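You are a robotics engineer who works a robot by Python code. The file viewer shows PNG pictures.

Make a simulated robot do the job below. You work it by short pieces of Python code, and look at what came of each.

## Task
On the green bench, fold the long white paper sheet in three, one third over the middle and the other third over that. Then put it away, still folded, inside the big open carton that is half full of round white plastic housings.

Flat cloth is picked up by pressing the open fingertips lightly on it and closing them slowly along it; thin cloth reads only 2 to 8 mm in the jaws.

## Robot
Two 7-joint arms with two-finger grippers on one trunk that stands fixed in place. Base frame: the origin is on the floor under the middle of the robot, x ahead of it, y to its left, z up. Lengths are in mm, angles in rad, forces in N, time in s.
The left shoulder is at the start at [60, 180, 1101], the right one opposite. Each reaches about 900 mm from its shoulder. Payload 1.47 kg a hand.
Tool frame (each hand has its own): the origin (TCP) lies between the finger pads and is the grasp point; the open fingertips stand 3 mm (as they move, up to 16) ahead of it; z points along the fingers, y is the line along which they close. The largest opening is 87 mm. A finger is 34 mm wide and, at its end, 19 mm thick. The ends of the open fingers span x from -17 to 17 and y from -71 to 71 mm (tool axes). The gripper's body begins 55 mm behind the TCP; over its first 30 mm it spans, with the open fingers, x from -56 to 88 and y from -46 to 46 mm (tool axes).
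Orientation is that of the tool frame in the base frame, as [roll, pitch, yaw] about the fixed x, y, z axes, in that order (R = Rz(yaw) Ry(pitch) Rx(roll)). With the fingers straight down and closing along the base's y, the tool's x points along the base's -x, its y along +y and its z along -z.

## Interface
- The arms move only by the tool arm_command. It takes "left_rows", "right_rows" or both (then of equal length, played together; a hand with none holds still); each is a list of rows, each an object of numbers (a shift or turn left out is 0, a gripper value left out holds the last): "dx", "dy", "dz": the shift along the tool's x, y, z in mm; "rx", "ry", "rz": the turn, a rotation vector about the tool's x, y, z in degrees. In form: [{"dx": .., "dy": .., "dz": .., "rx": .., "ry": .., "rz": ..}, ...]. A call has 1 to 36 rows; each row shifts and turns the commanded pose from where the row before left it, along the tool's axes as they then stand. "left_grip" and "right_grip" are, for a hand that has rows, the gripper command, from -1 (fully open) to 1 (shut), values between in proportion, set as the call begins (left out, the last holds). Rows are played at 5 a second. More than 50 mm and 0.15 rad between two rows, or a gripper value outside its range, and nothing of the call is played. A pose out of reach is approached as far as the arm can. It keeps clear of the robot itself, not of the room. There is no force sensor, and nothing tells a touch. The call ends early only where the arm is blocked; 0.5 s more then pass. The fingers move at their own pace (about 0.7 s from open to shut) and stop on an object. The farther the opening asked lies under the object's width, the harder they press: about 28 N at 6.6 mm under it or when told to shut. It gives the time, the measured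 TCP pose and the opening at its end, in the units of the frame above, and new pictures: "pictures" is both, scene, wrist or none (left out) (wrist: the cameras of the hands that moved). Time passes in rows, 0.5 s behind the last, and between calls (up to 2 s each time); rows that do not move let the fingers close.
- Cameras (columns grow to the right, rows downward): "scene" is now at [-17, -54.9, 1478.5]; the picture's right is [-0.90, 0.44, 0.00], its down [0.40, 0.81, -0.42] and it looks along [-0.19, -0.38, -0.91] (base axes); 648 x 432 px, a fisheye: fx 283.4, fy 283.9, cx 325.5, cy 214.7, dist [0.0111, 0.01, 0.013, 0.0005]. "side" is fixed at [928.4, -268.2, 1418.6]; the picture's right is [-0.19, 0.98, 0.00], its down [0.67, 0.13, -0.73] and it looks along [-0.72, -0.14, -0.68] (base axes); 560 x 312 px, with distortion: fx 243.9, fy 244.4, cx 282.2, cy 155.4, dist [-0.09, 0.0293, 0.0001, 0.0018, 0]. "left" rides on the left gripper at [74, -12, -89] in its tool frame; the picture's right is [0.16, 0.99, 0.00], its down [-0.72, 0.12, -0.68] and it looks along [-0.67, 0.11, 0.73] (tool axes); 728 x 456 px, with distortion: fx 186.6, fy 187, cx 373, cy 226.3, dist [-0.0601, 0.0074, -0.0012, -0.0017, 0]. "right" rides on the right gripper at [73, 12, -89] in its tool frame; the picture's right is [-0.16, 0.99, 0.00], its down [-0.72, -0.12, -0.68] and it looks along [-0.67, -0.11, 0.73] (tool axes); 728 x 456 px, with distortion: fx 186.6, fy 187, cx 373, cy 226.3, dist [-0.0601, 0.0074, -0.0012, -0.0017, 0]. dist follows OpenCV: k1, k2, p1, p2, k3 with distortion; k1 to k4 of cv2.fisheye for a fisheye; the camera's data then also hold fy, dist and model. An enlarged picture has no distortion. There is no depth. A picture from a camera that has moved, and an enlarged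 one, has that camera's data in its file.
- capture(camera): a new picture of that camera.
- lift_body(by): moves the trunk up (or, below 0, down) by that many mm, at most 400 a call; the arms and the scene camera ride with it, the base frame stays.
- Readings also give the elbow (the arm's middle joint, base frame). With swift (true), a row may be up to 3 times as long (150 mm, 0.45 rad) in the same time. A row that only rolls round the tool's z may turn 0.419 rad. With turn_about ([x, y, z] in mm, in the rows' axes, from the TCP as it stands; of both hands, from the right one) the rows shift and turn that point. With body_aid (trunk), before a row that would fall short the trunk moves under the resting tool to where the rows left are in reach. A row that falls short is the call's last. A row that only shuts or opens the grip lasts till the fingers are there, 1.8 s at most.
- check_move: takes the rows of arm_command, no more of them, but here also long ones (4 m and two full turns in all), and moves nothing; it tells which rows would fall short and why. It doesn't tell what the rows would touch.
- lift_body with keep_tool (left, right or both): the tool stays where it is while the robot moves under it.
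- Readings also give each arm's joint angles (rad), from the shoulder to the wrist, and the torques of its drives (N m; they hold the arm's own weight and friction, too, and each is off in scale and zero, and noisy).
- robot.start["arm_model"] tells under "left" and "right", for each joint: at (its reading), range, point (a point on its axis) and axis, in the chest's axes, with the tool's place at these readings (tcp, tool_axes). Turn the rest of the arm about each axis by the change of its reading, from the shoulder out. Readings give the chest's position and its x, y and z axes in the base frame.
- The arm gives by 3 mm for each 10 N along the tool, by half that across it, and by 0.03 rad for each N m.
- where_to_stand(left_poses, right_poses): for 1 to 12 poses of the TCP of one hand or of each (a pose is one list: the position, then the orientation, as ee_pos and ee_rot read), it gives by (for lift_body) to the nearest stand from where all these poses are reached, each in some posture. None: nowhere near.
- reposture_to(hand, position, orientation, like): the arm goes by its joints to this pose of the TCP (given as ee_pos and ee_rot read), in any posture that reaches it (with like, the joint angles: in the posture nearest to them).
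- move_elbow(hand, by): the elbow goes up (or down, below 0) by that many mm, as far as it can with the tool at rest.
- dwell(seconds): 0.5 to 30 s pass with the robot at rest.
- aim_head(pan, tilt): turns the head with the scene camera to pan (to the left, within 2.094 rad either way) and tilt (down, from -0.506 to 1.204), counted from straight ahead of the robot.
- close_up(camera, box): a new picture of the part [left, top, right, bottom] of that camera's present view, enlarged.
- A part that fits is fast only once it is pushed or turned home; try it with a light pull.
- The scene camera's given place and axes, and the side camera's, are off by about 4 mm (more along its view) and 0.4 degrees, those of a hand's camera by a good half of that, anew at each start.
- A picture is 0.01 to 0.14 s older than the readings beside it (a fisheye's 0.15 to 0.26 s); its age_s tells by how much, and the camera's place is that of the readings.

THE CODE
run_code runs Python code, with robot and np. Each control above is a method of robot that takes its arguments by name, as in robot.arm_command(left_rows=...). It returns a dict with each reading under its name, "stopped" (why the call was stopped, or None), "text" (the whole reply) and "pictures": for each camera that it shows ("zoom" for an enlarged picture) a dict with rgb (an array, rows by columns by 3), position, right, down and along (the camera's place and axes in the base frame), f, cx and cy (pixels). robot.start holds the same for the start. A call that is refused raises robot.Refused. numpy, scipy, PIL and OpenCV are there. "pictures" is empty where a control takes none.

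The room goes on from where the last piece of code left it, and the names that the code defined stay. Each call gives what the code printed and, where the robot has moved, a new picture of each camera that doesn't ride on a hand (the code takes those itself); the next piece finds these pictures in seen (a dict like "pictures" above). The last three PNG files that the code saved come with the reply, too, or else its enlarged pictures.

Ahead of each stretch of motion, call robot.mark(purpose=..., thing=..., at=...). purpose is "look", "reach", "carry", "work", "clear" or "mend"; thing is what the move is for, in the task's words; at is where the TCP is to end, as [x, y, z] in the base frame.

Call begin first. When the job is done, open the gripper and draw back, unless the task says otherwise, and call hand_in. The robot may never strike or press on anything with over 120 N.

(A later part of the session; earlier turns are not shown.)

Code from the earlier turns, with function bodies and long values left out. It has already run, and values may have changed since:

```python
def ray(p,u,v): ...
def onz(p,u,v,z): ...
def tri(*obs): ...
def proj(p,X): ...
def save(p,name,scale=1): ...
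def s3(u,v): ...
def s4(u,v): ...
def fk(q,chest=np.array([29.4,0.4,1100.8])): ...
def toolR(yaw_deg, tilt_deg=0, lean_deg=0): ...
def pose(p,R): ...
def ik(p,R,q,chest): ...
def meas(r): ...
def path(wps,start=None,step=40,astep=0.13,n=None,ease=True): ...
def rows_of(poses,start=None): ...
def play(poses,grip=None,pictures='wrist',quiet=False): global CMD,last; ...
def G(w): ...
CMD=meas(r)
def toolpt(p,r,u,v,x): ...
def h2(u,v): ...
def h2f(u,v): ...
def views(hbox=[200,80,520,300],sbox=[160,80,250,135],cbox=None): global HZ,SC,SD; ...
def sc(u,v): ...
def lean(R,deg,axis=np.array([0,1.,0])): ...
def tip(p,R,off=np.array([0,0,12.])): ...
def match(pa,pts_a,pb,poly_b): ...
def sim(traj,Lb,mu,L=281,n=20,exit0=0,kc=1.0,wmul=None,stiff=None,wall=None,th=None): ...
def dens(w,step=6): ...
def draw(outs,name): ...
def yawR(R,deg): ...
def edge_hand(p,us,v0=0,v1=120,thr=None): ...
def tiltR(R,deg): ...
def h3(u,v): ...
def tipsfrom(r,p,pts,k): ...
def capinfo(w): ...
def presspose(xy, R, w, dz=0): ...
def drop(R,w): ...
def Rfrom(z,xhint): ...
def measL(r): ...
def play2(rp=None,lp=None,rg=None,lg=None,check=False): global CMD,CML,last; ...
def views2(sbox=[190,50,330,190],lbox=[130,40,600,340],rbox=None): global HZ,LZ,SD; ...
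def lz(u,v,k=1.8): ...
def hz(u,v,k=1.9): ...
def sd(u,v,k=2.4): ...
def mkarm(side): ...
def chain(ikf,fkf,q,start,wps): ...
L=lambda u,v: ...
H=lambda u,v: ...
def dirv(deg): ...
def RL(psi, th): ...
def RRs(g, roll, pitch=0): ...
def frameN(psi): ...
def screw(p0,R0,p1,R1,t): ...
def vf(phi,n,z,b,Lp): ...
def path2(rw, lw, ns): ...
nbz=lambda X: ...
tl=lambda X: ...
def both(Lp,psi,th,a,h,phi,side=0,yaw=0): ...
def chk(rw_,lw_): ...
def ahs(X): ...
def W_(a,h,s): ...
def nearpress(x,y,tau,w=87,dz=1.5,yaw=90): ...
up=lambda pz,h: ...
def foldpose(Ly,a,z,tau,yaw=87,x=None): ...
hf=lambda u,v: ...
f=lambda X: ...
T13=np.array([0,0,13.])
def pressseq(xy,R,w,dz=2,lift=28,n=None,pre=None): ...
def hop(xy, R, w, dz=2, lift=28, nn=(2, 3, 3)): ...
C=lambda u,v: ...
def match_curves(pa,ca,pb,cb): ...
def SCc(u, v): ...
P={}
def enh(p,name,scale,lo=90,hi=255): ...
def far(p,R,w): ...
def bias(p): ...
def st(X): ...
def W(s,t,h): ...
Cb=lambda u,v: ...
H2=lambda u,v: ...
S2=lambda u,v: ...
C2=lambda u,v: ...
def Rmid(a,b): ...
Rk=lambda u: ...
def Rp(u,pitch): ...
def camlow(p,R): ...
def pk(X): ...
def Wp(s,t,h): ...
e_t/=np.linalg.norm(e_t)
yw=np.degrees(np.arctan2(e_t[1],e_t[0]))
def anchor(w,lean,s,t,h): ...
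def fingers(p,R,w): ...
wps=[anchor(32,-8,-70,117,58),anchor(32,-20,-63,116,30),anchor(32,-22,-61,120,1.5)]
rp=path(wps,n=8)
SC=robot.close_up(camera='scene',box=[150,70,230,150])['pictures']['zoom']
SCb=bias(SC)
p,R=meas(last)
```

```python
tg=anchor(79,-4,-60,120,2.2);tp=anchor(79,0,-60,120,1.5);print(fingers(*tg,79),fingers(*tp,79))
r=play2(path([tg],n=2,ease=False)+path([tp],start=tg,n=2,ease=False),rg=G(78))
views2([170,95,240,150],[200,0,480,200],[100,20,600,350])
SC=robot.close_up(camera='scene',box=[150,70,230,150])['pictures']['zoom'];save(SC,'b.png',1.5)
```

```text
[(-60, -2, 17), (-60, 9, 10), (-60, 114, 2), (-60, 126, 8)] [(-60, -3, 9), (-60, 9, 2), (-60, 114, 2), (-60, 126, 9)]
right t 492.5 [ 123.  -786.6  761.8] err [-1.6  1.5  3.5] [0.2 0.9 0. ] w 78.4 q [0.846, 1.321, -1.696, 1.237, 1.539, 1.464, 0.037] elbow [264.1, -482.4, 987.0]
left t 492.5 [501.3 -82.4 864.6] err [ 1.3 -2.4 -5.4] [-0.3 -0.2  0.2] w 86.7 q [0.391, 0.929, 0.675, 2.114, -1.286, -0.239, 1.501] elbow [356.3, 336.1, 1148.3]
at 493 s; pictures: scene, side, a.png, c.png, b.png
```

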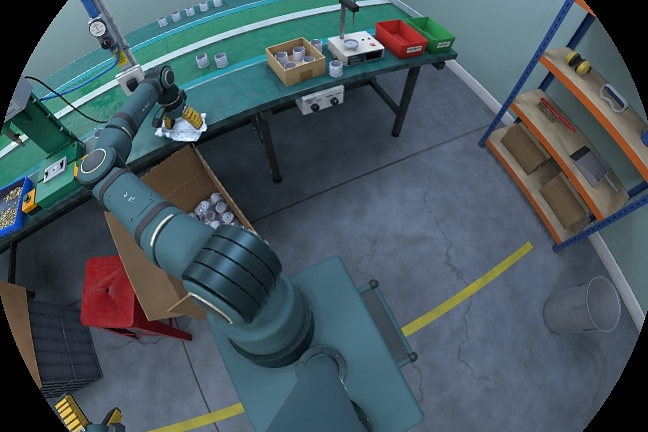

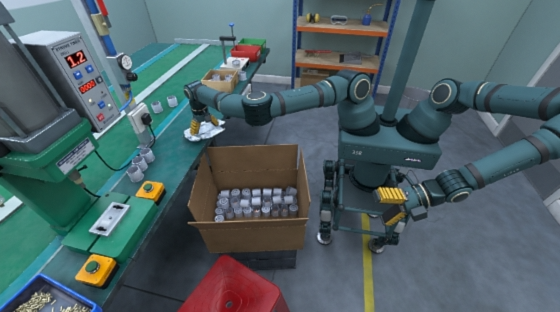

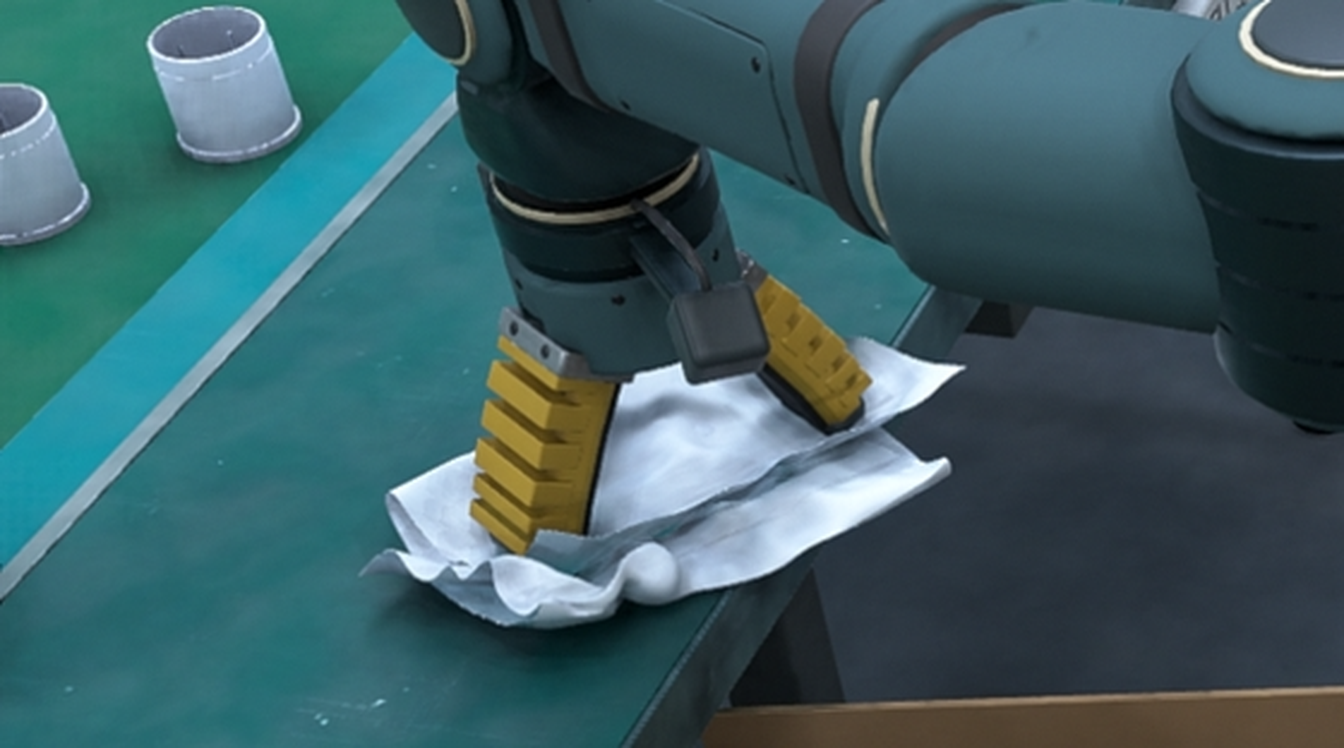

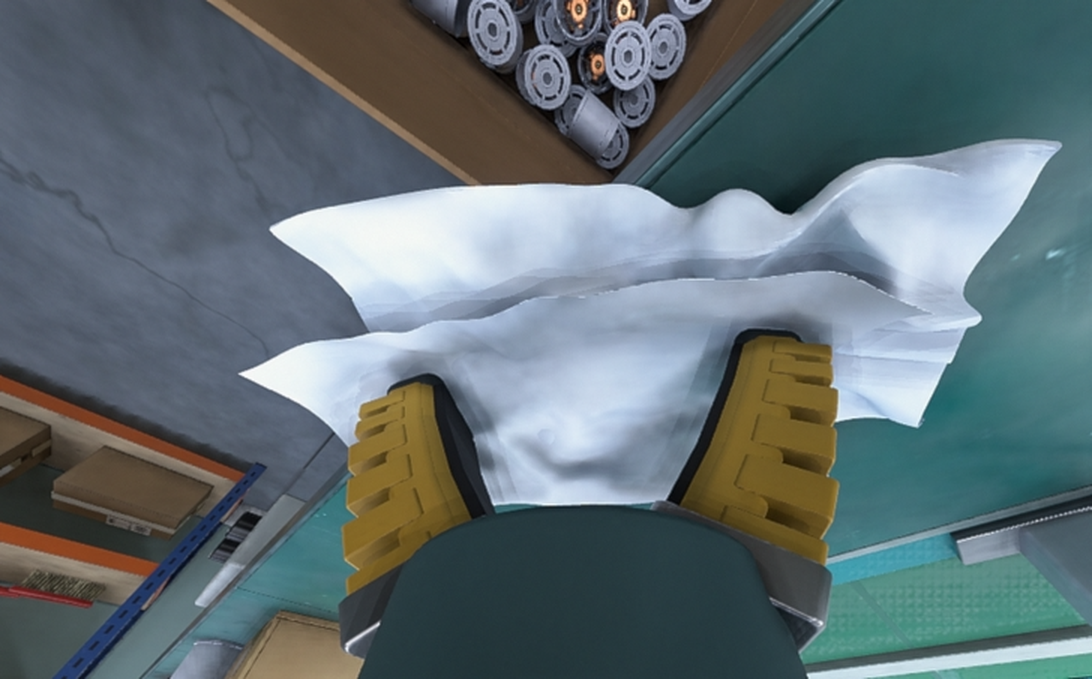

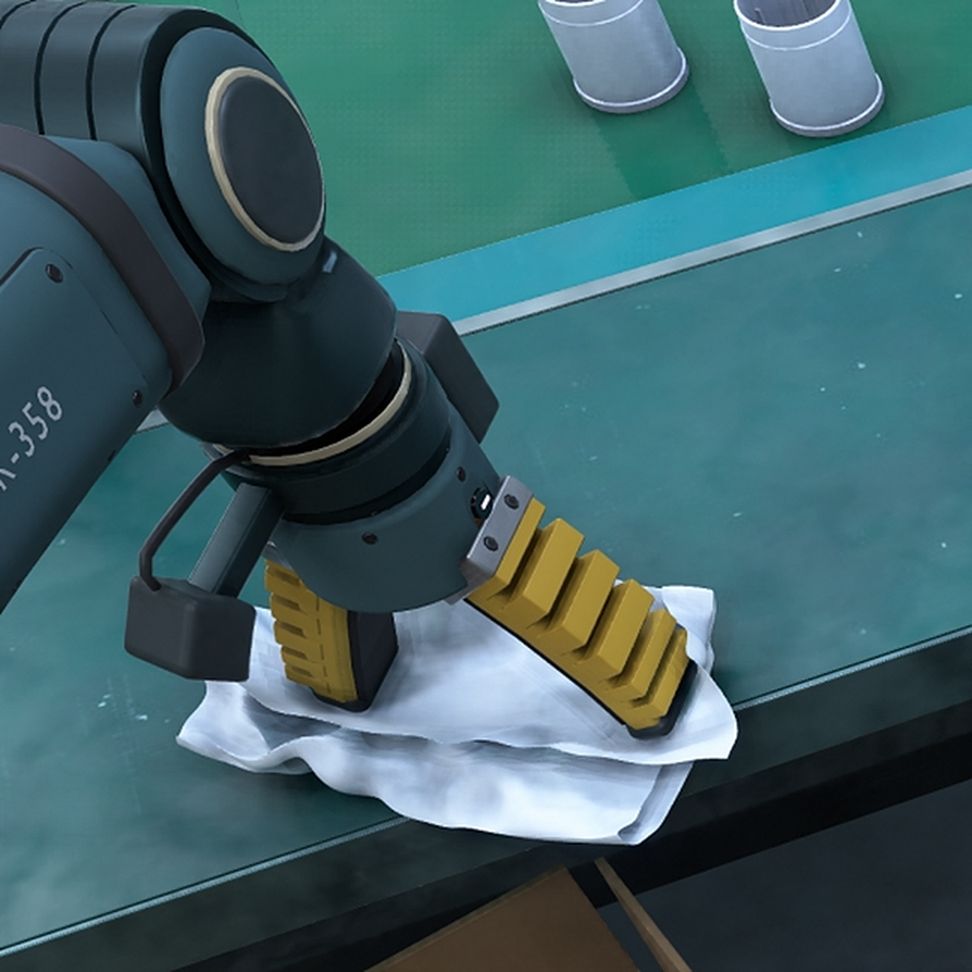

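```python
z=CMD[0][2]+1.6
a=(np.r_[CMD[0][:2],z],CMD[1])
b=(np.array([100,-830,z]),toolR(-86,0,0))
robot.mark(purpose='work',thing='folded paper sheet, slide it fully onto the bench',at=[float(v) for v in b[0]])
rp=path([b],start=a,n=11)
if play2(rp,check=True):
    r=play2(rp)
    views2([165,95,235,150],[200,0,480,200],[100,20,600,350])
    SC=robot.close_up(camera='scene',box=[150,70,230,150])['pictures']['zoom'];save(SC,'b.png',1.5)
```

```text
every row is in reach
right t 495.4 [  97.3 -831.2  760.1] err [-2.7 -1.2  0.2] [0.4 0.3 0.1] w 78.8 q [1.028, 1.299, -1.655, 0.962, 1.534, 1.48, 1.058] elbow [208.2, -514.1, 984.7]
left t 495.4 [501.1 -82.9 864.6] err [ 1.1 -2.9 -5.4] [-0.3 -0.2  0.2] w 86.7 q [0.391, 0.929, 0.675, 2.114, -1.286, -0.239, 1.501] elbow [356.3, 336.1, 1148.3]
at 495 s; pictures: scene, side, a.png, c.png, b.png
```

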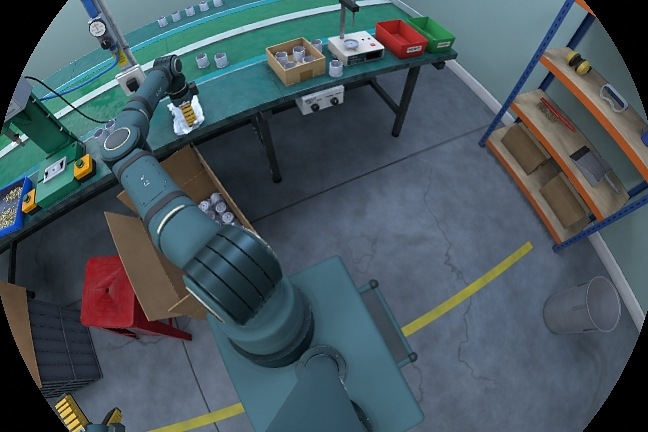

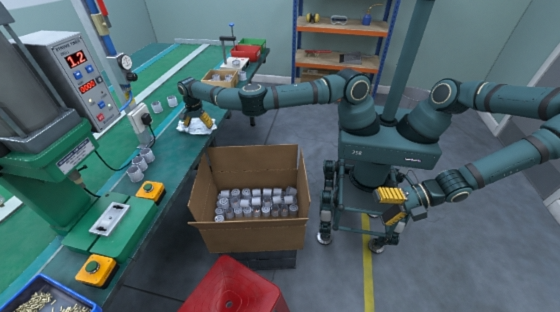

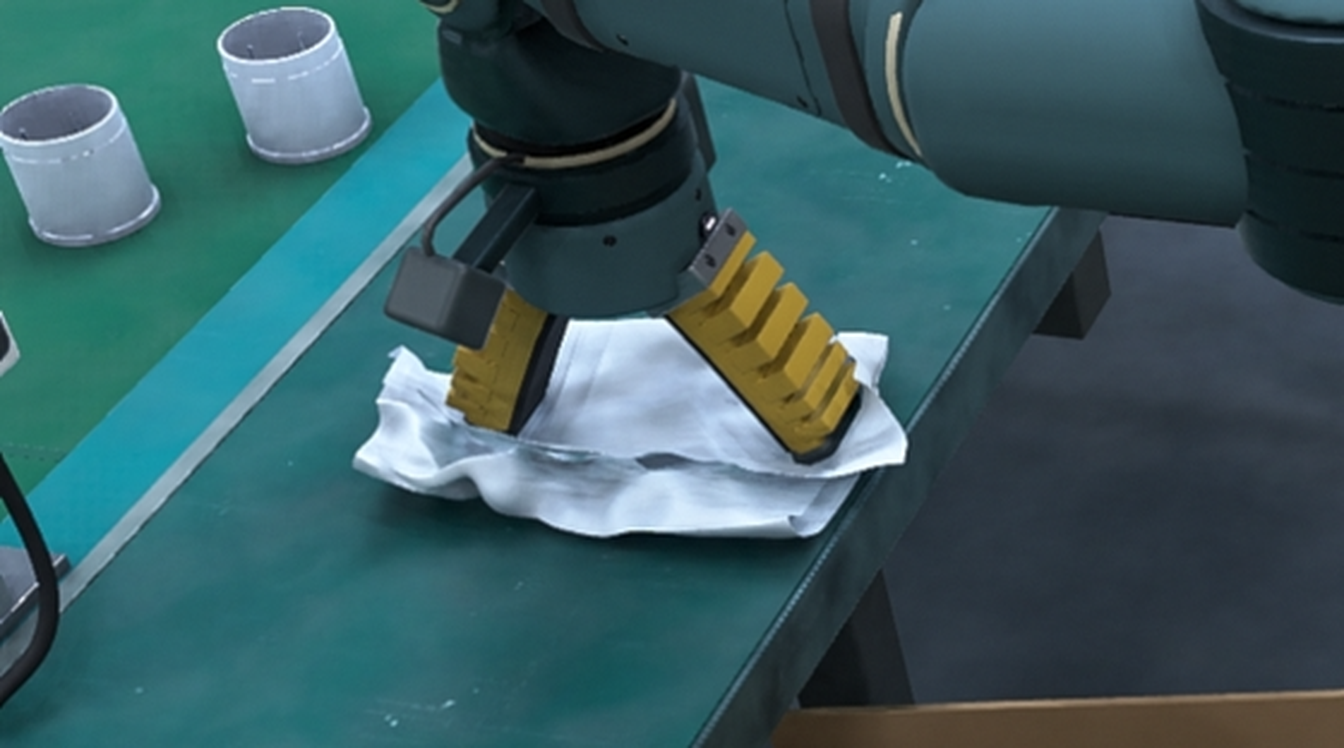

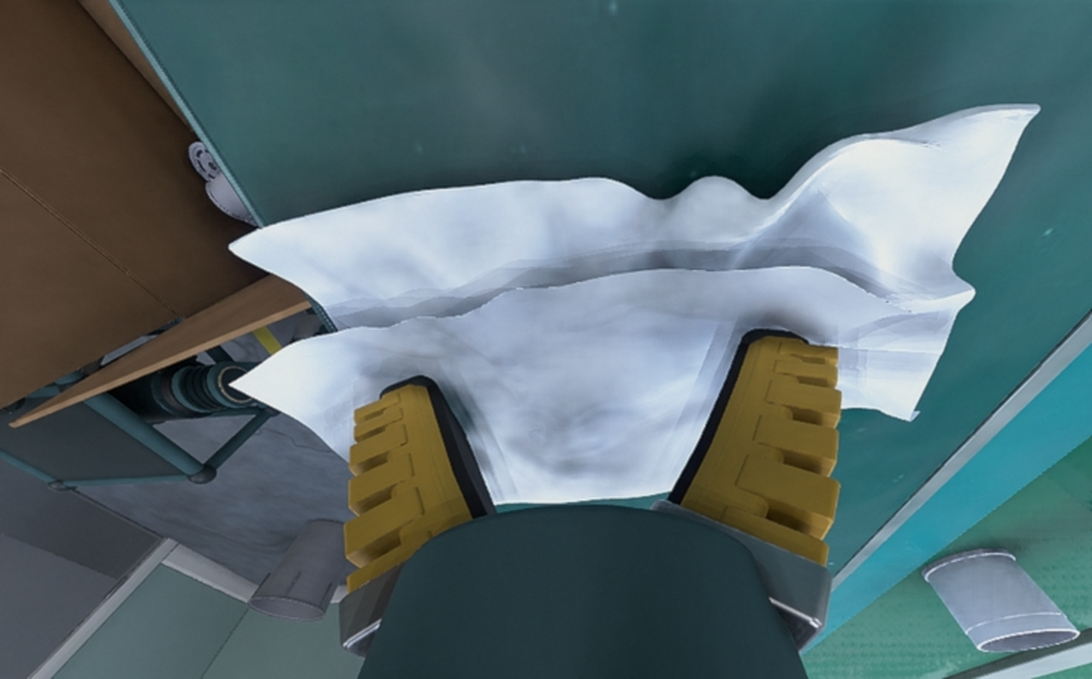

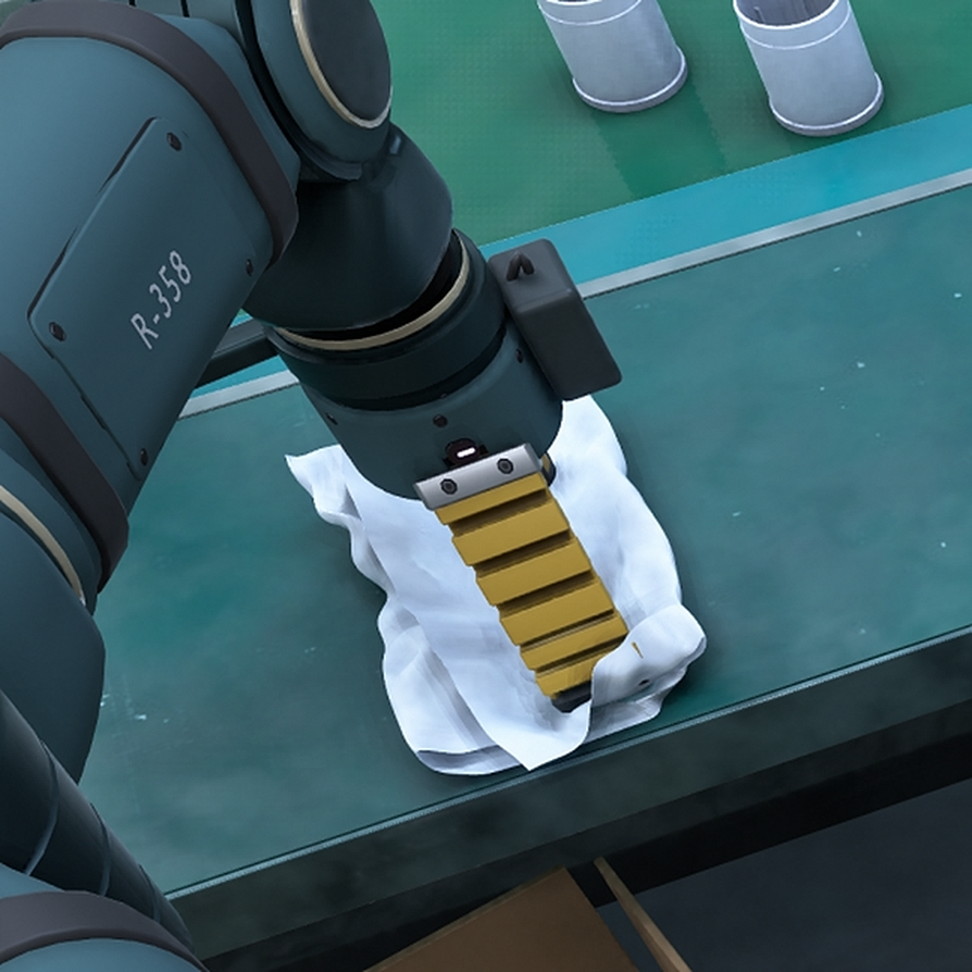

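```python
a=(CMD[0]+[0,-2,12],CMD[1]);b=(CMD[0]+[0,-2,42],CMD[1]);c=(CMD[0]+[0,12,72],CMD[1])
robot.mark(purpose='clear',thing='folded paper sheet',at=[float(v) for v in c[0]])
r=play2(path([a],n=1,ease=False))
r=play2(path([b],start=a,n=2,ease=False)+path([c],start=b,n=3,ease=False),rg=G(18))
views2([165,95,235,150],[200,0,480,200],[150,20,600,350])
SC=robot.close_up(camera='scene',box=[150,70,230,150])['pictures']['zoom'];save(SC,'b.png',1.5)
```

```text
right t 496.1 [  96.4 -833.   771.1] err [-3.6 -1.  -0.8] [0.2 0.3 0.2] w 78.7 q [1.028, 1.281, -1.656, 0.962, 1.522, 1.489, 1.056] elbow [206.2, -511.3, 991.1]
left t 496.1 [501.2 -83.  864.6] err [ 1.2 -3.  -5.4] [-0.3 -0.2  0.2] w 86.7 q [0.391, 0.929, 0.677, 2.114, -1.286, -0.239, 1.501] elbow [354.7, 337.8, 1150.2]
right t 497.6 [  99.1 -818.   832.2] err [-0.9  0.   0.3] [-0.1  0.3  0.2] w 20.2 q [0.953, 1.216, -1.744, 1.073, 1.497, 1.574, 1.002] elbow [227.4, -505.9, 1019.7]
left t 497.6 [501.1 -83.1 865. ] err [ 1.1 -3.1 -5. ] [-0.1 -0.2  0.2] w 86.7 q [0.391, 0.929, 0.677, 2.114, -1.286, -0.239, 1.501] elbow [356.5, 335.9, 1147.4]
at 498 s; pictures: scene, side, a.png, c.png, b.png
```

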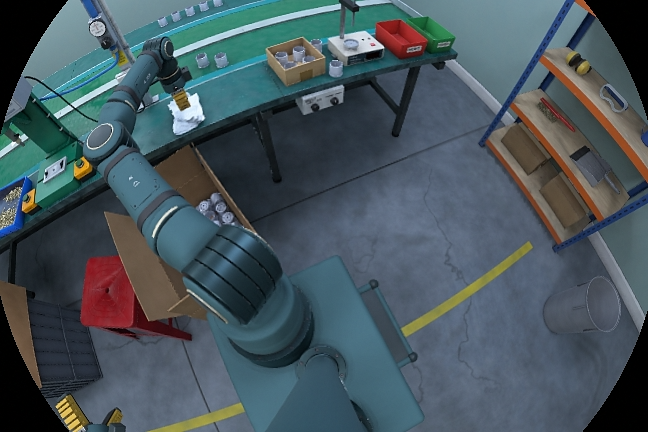

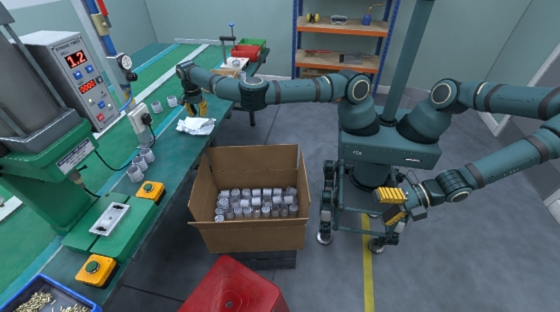

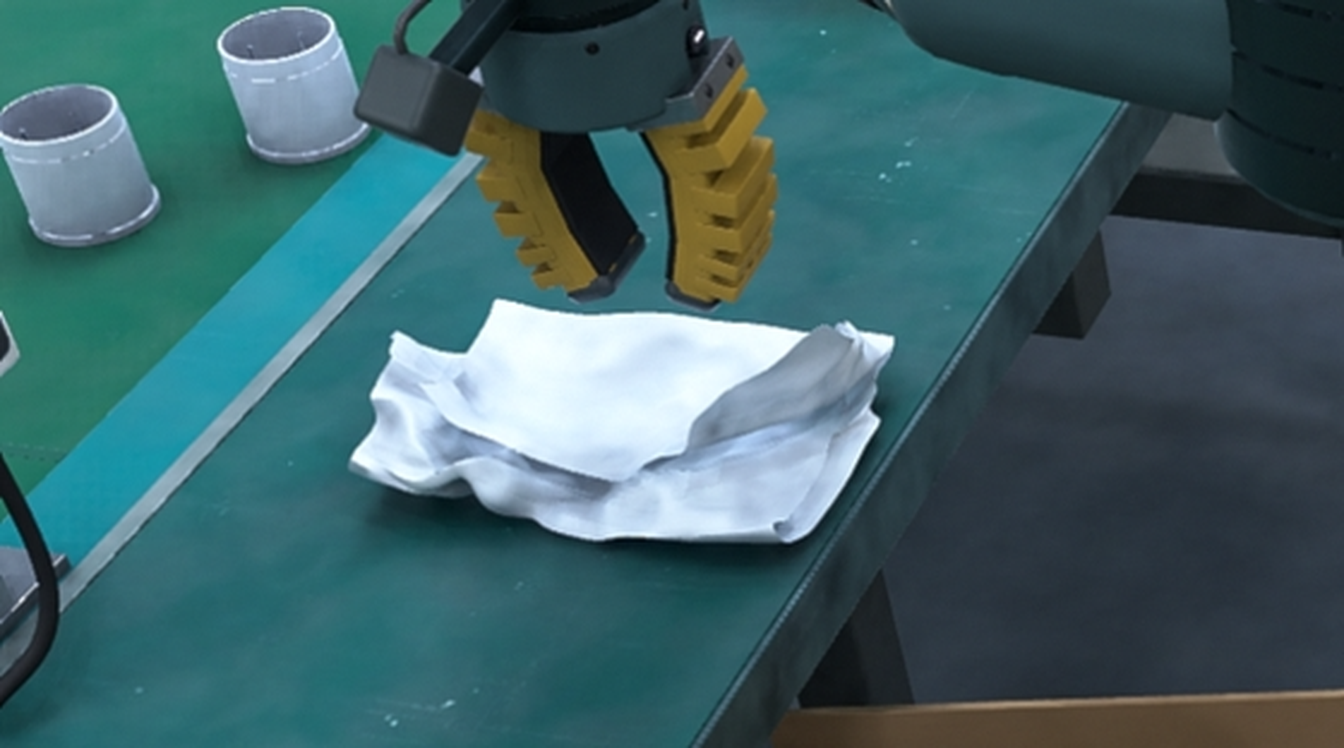

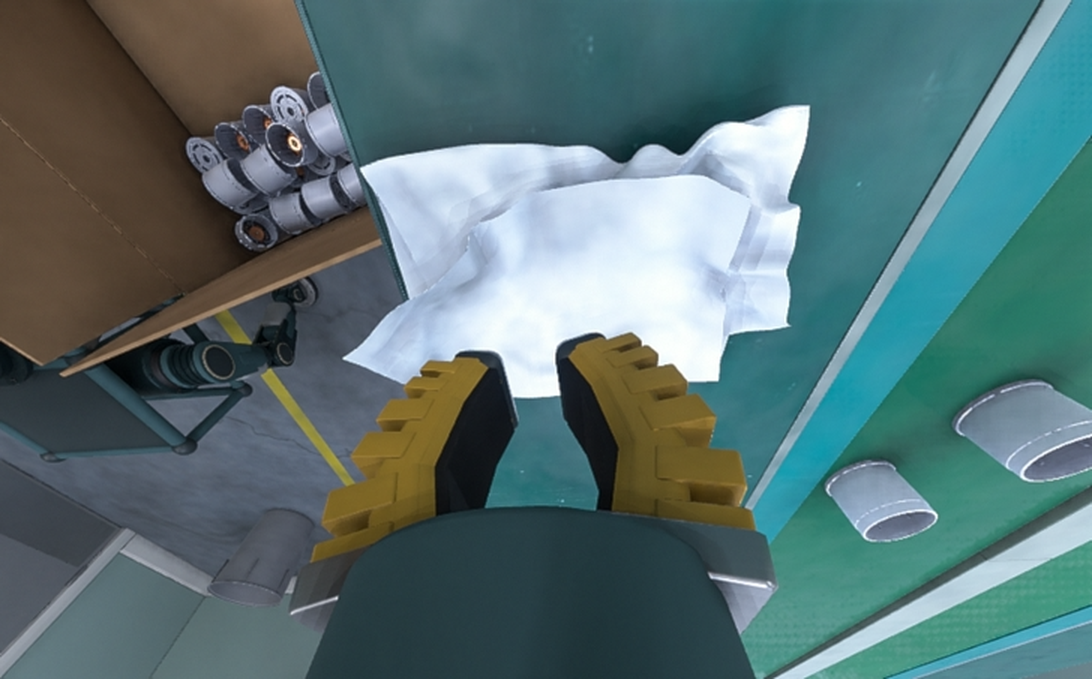

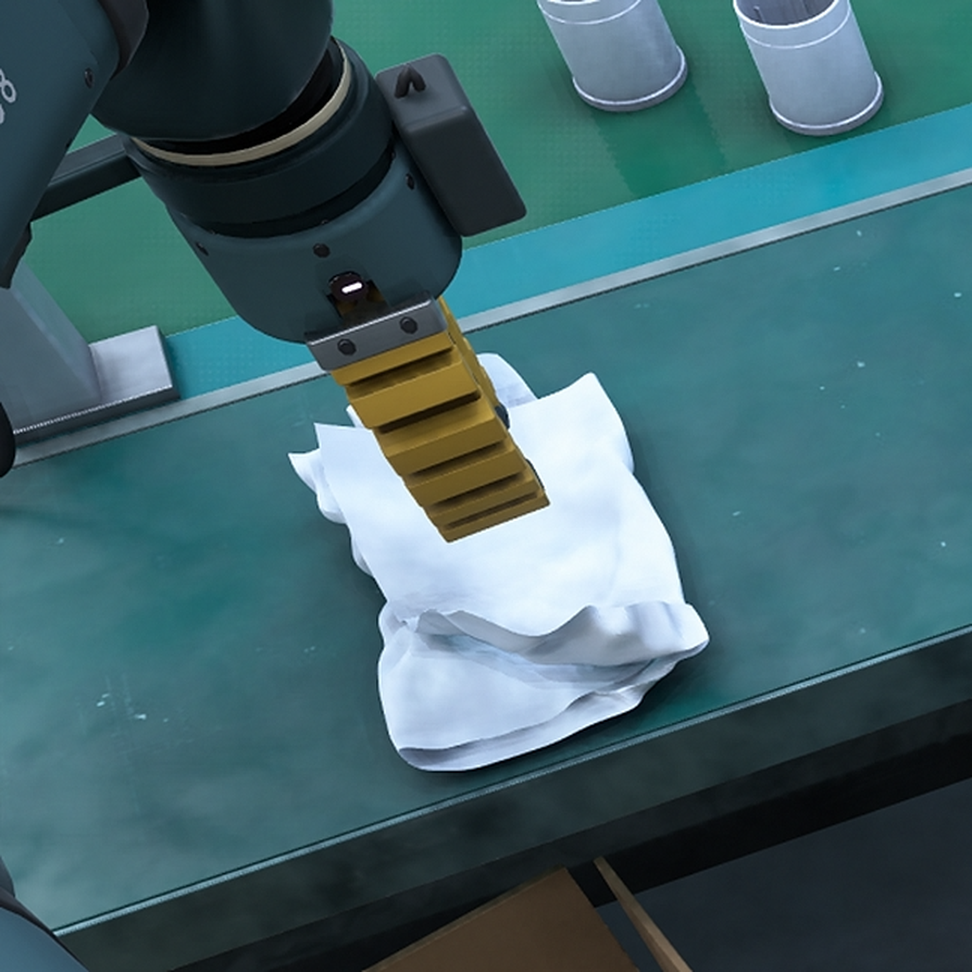

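```python
SCb=bias(SC);p,R=meas(last)
for nm,obs in dict(foot_px=(sd(349,467),Cb(287,454),H(809,106)),foot_mx=(sd(795,542),Cb(430,770),H(362,168)),NB=(sd(394,331),H(790,326)),A2=(sd(418,384),Cb(315,422),H(752,199)),A1=(sd(820,325),Cb(537,637),H(343,359)),K1=(sd(620,481),H(535,191)),K2=(sd(688,445),H(471,235)),kink=(sd(497,299),Cb(592,373),H(718,381)),hm=(sd(894,337),Cb(708,640))).items():
    P[nm]=tri(*obs);print(nm,P[nm])
O=P['foot_mx'][0];e_t=P['foot_px'][0]-O;e_t[2]=0;e_t/=np.linalg.norm(e_t);e_s=np.array([-e_t[1],e_t[0],0]);print(e_s,e_t)
for nm in('foot_px','NB','A2','A1','K1','K2','kink','hm'):print(nm,pk(P[nm][0]))
print('tips',pk(p+R@T13))
SD2=robot.close_up(camera='side',box=[174,110,220,142])['pictures']['zoom'];save(SD2,'a.png',2.4)
SC2=robot.close_up(camera='scene',box=[168,95,213,140])['pictures']['zoom'];enh(SC2,'b.png',1.5,120)
HZ2=robot.close_up(camera='right',box=[260,60,500,240])['pictures']['zoom'];enh(HZ2,'c.png',1.5,120)
```

```text
foot_px (array([ 166.1, -905. ,  779.1]), [5.1, 3.4, 1.9])
foot_mx (array([ 158.6, -755.2,  760. ]), [4.6, 3.4, 3.8])
NB (array([  89.9, -930.1,  776. ]), [3.2, 3.2])
A2 (array([ 147.4, -883.6,  802.1]), [5.4, 3.2, 2.5])
A1 (array([ 105.3, -748.7,  808.7]), [4.9, 5.6, 5.3])
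K1 (array([ 147.6, -819.7,  765.9]), [3.4, 3.4])
K2 (array([ 138.1, -795.5,  777.3]), [2.3, 2.3])
kink (array([  57.7, -909.6,  772.2]), [4.2, 2.5, 2.3])
hm (array([  53.8, -757.7,  772.8]), [2.5, 2.5])
[0.99874901 0.05000412 0.        ] [ 0.05000412 -0.99874901  0.        ]
foot_px (0, 150, 29)
NB (-77, 171, 26)
A2 (-18, 128, 52)
A1 (-53, -9, 58)
K1 (-14, 64, 15)
K2 (-22, 39, 27)
kink (-108, 149, 22)
hm (-105, -3, 22)
tips (-63, 60, 69)
at 498 s; pictures: a.png, b.png, c.png
```

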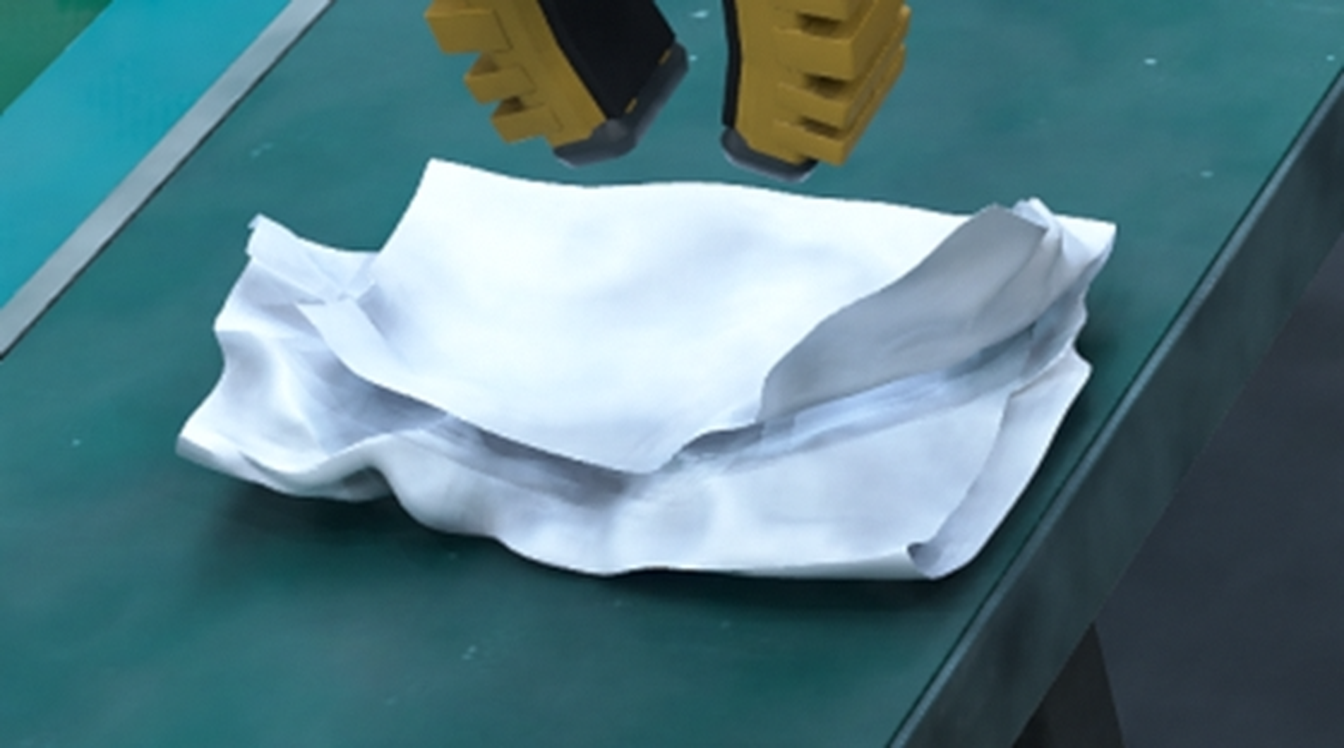

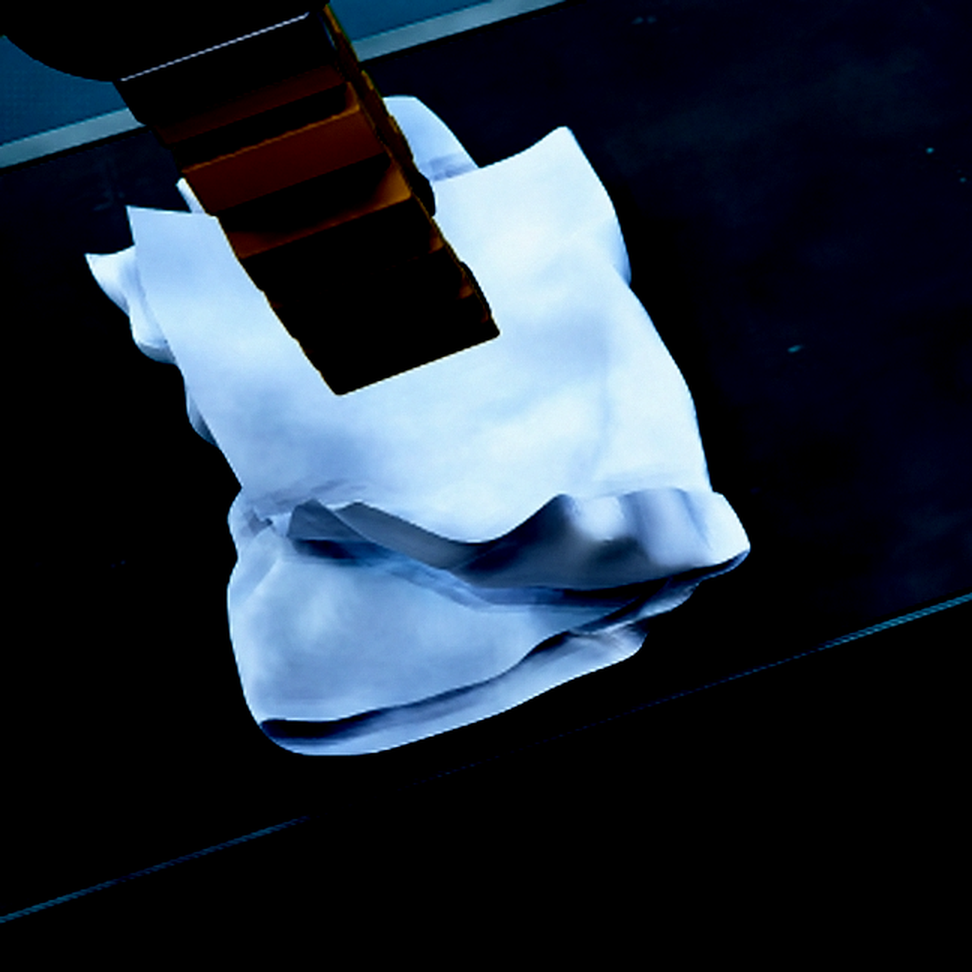

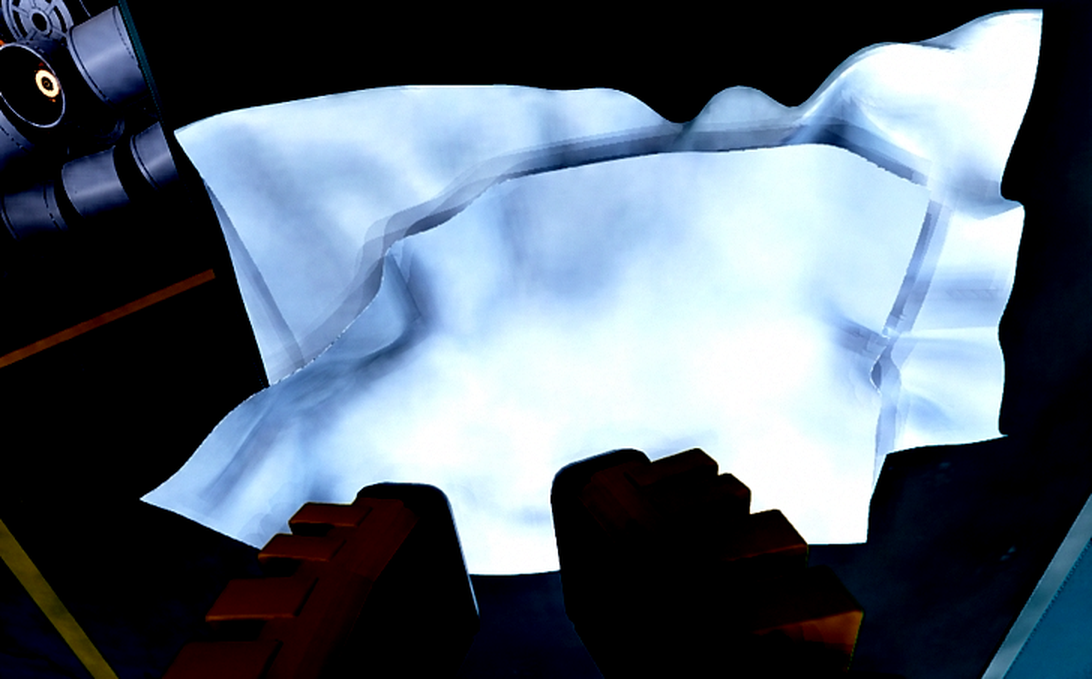

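```python
yw=np.degrees(np.arctan2(e_t[1],e_t[0]));Rr=toolR(yw-23,0,0);print(yw)
pp=presspose(Wp(-49,27,0)[:2],Rr,25,4)
wps=[tip(Wp(-54,36,58),toolR(yw-16,0,0),T13),tip(Wp(-51,31,34),Rr,T13),pp]
print(fingers(*pp,25),pp[0])
robot.mark(purpose='work',thing='folded paper sheet, press the corner flat',at=[float(v) for v in pp[0]])
rp=path(wps,n=8)
if play2(rp,check=True):
    r=play2(rp,rg=G(24))
    views2([165,95,235,150],[200,0,480,200],[150,20,600,350])
    SC=robot.close_up(camera='scene',box=[150,70,230,150])['pictures']['zoom'];save(SC,'b.png',1.5)
```

```text
-87.13377950640509
[(-39, 4, 2), (-44, 16, 3), (-54, 38, 3), (-59, 50, 2)] [ 111.01140976 -784.61642532  767.15555556]
every row is in reach
right t 500.0 [ 110.2 -786.1  768.8] err [-0.8 -1.5  1.6] [-0.3  0.1  0. ] w 25.1 q [0.855, 1.314, -1.707, 1.269, 1.557, 1.478, 1.34] elbow [260.0, -484.3, 990.7]
left t 500.0 [501.1 -82.8 864.6] err [ 1.1 -2.8 -5.4] [-0.3 -0.2  0.2] w 86.7 q [0.391, 0.929, 0.675, 2.114, -1.286, -0.239, 1.501] elbow [356.5, 335.9, 1147.4]
at 500 s; pictures: scene, side, a.png, c.png, b.png
```

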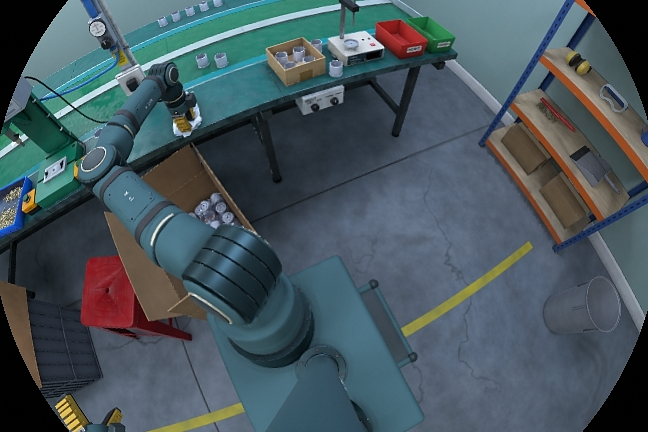

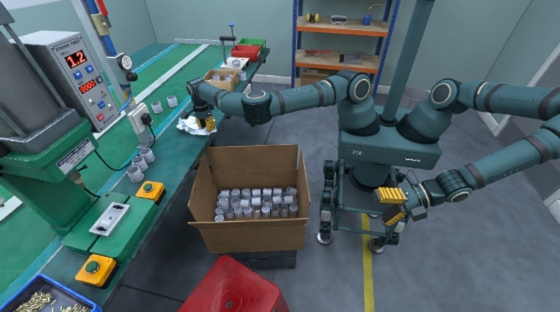

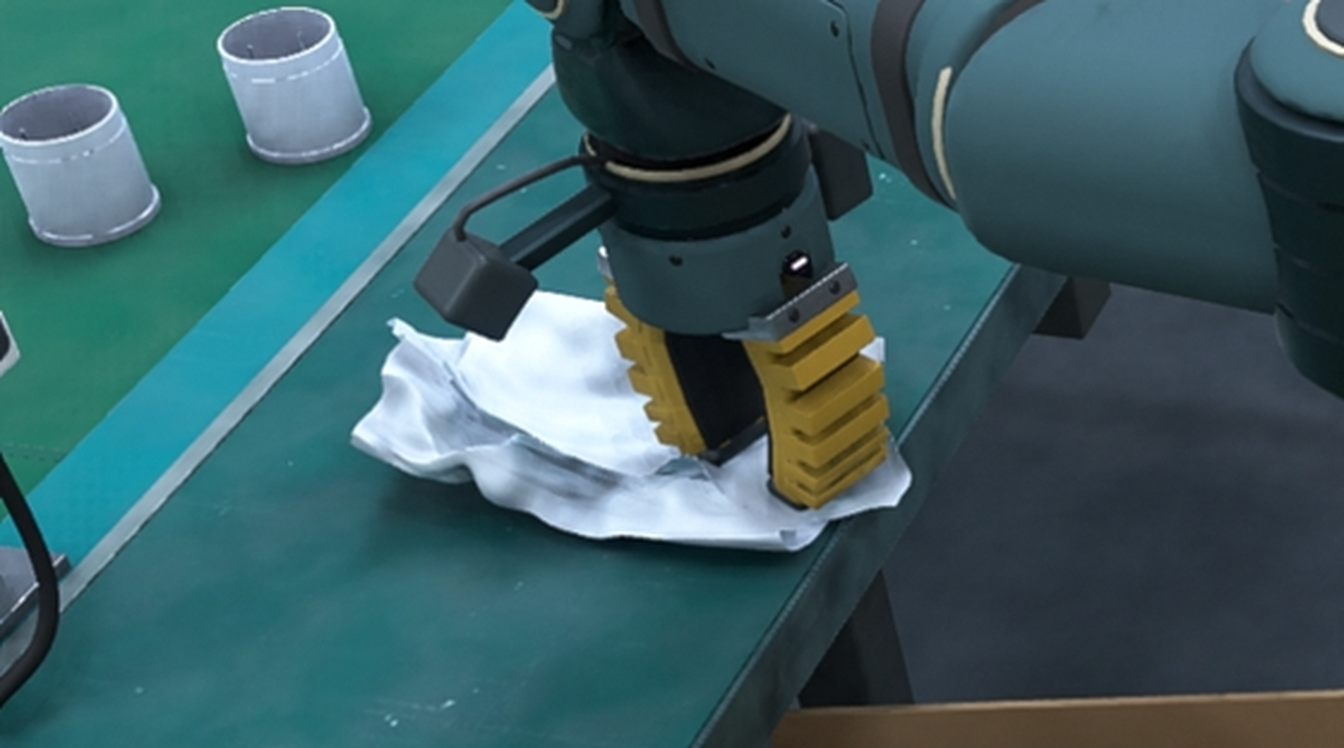

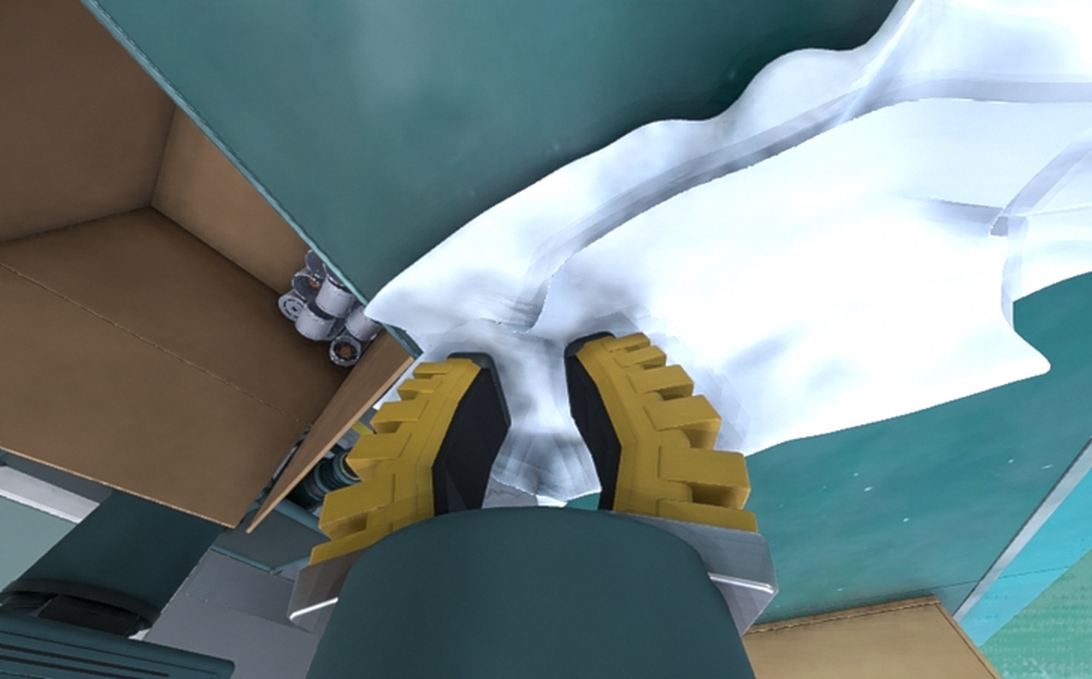

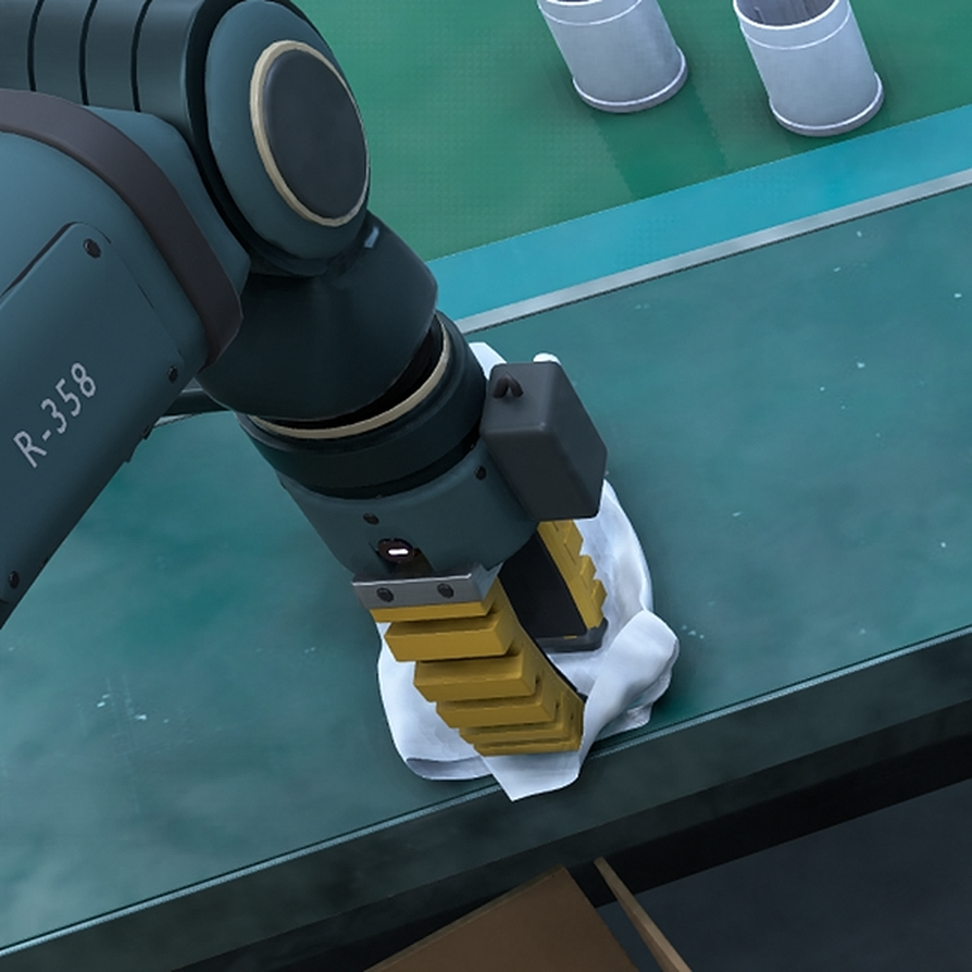

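```python
z=CMD[0][2]+0.7
a=(np.r_[CMD[0][:2],z],CMD[1]);b=(np.array([112,-749,z]),toolR(-90,0,0))
pv=b[0]+b[1]@np.array([0,12.5,13.7]);Rb=toolR(-90,0,14);c=(pv-Rb@np.array([0,12.5,13.7])+[0,0,-0.5],Rb)
robot.mark(purpose='work',thing='folded paper sheet, slide its corner over the bench edge',at=[float(v) for v in c[0]])
rp=path([b],start=a,n=6)+path([c],start=b,n=3,ease=False)
if play2(rp,check=True):
    r=play2(rp)
    views2([170,95,240,150],[200,0,480,200],[150,20,600,350])
    SC=robot.close_up(camera='scene',box=[150,70,230,150])['pictures']['zoom'];save(SC,'b.png',1.5)
```

```text
every row is in reach
right t 502.2 [ 110.6 -745.9  765.3] err [-1.4  0.2  1.4] [0.2 0.2 0.2] w 24.8 q [0.651, 1.351, -1.716, 1.672, 1.754, 1.272, 0.747] elbow [319.3, -439.1, 998.4]
left t 502.2 [501.2 -83.  864.7] err [ 1.2 -3.  -5.3] [-0.3 -0.2  0.2] w 86.7 q [0.387, 0.932, 0.67, 2.114, -1.283, -0.243, 1.494] elbow [355.1, 336.3, 1150.1]
at 502 s; pictures: scene, side, a.png, c.png, b.png
```

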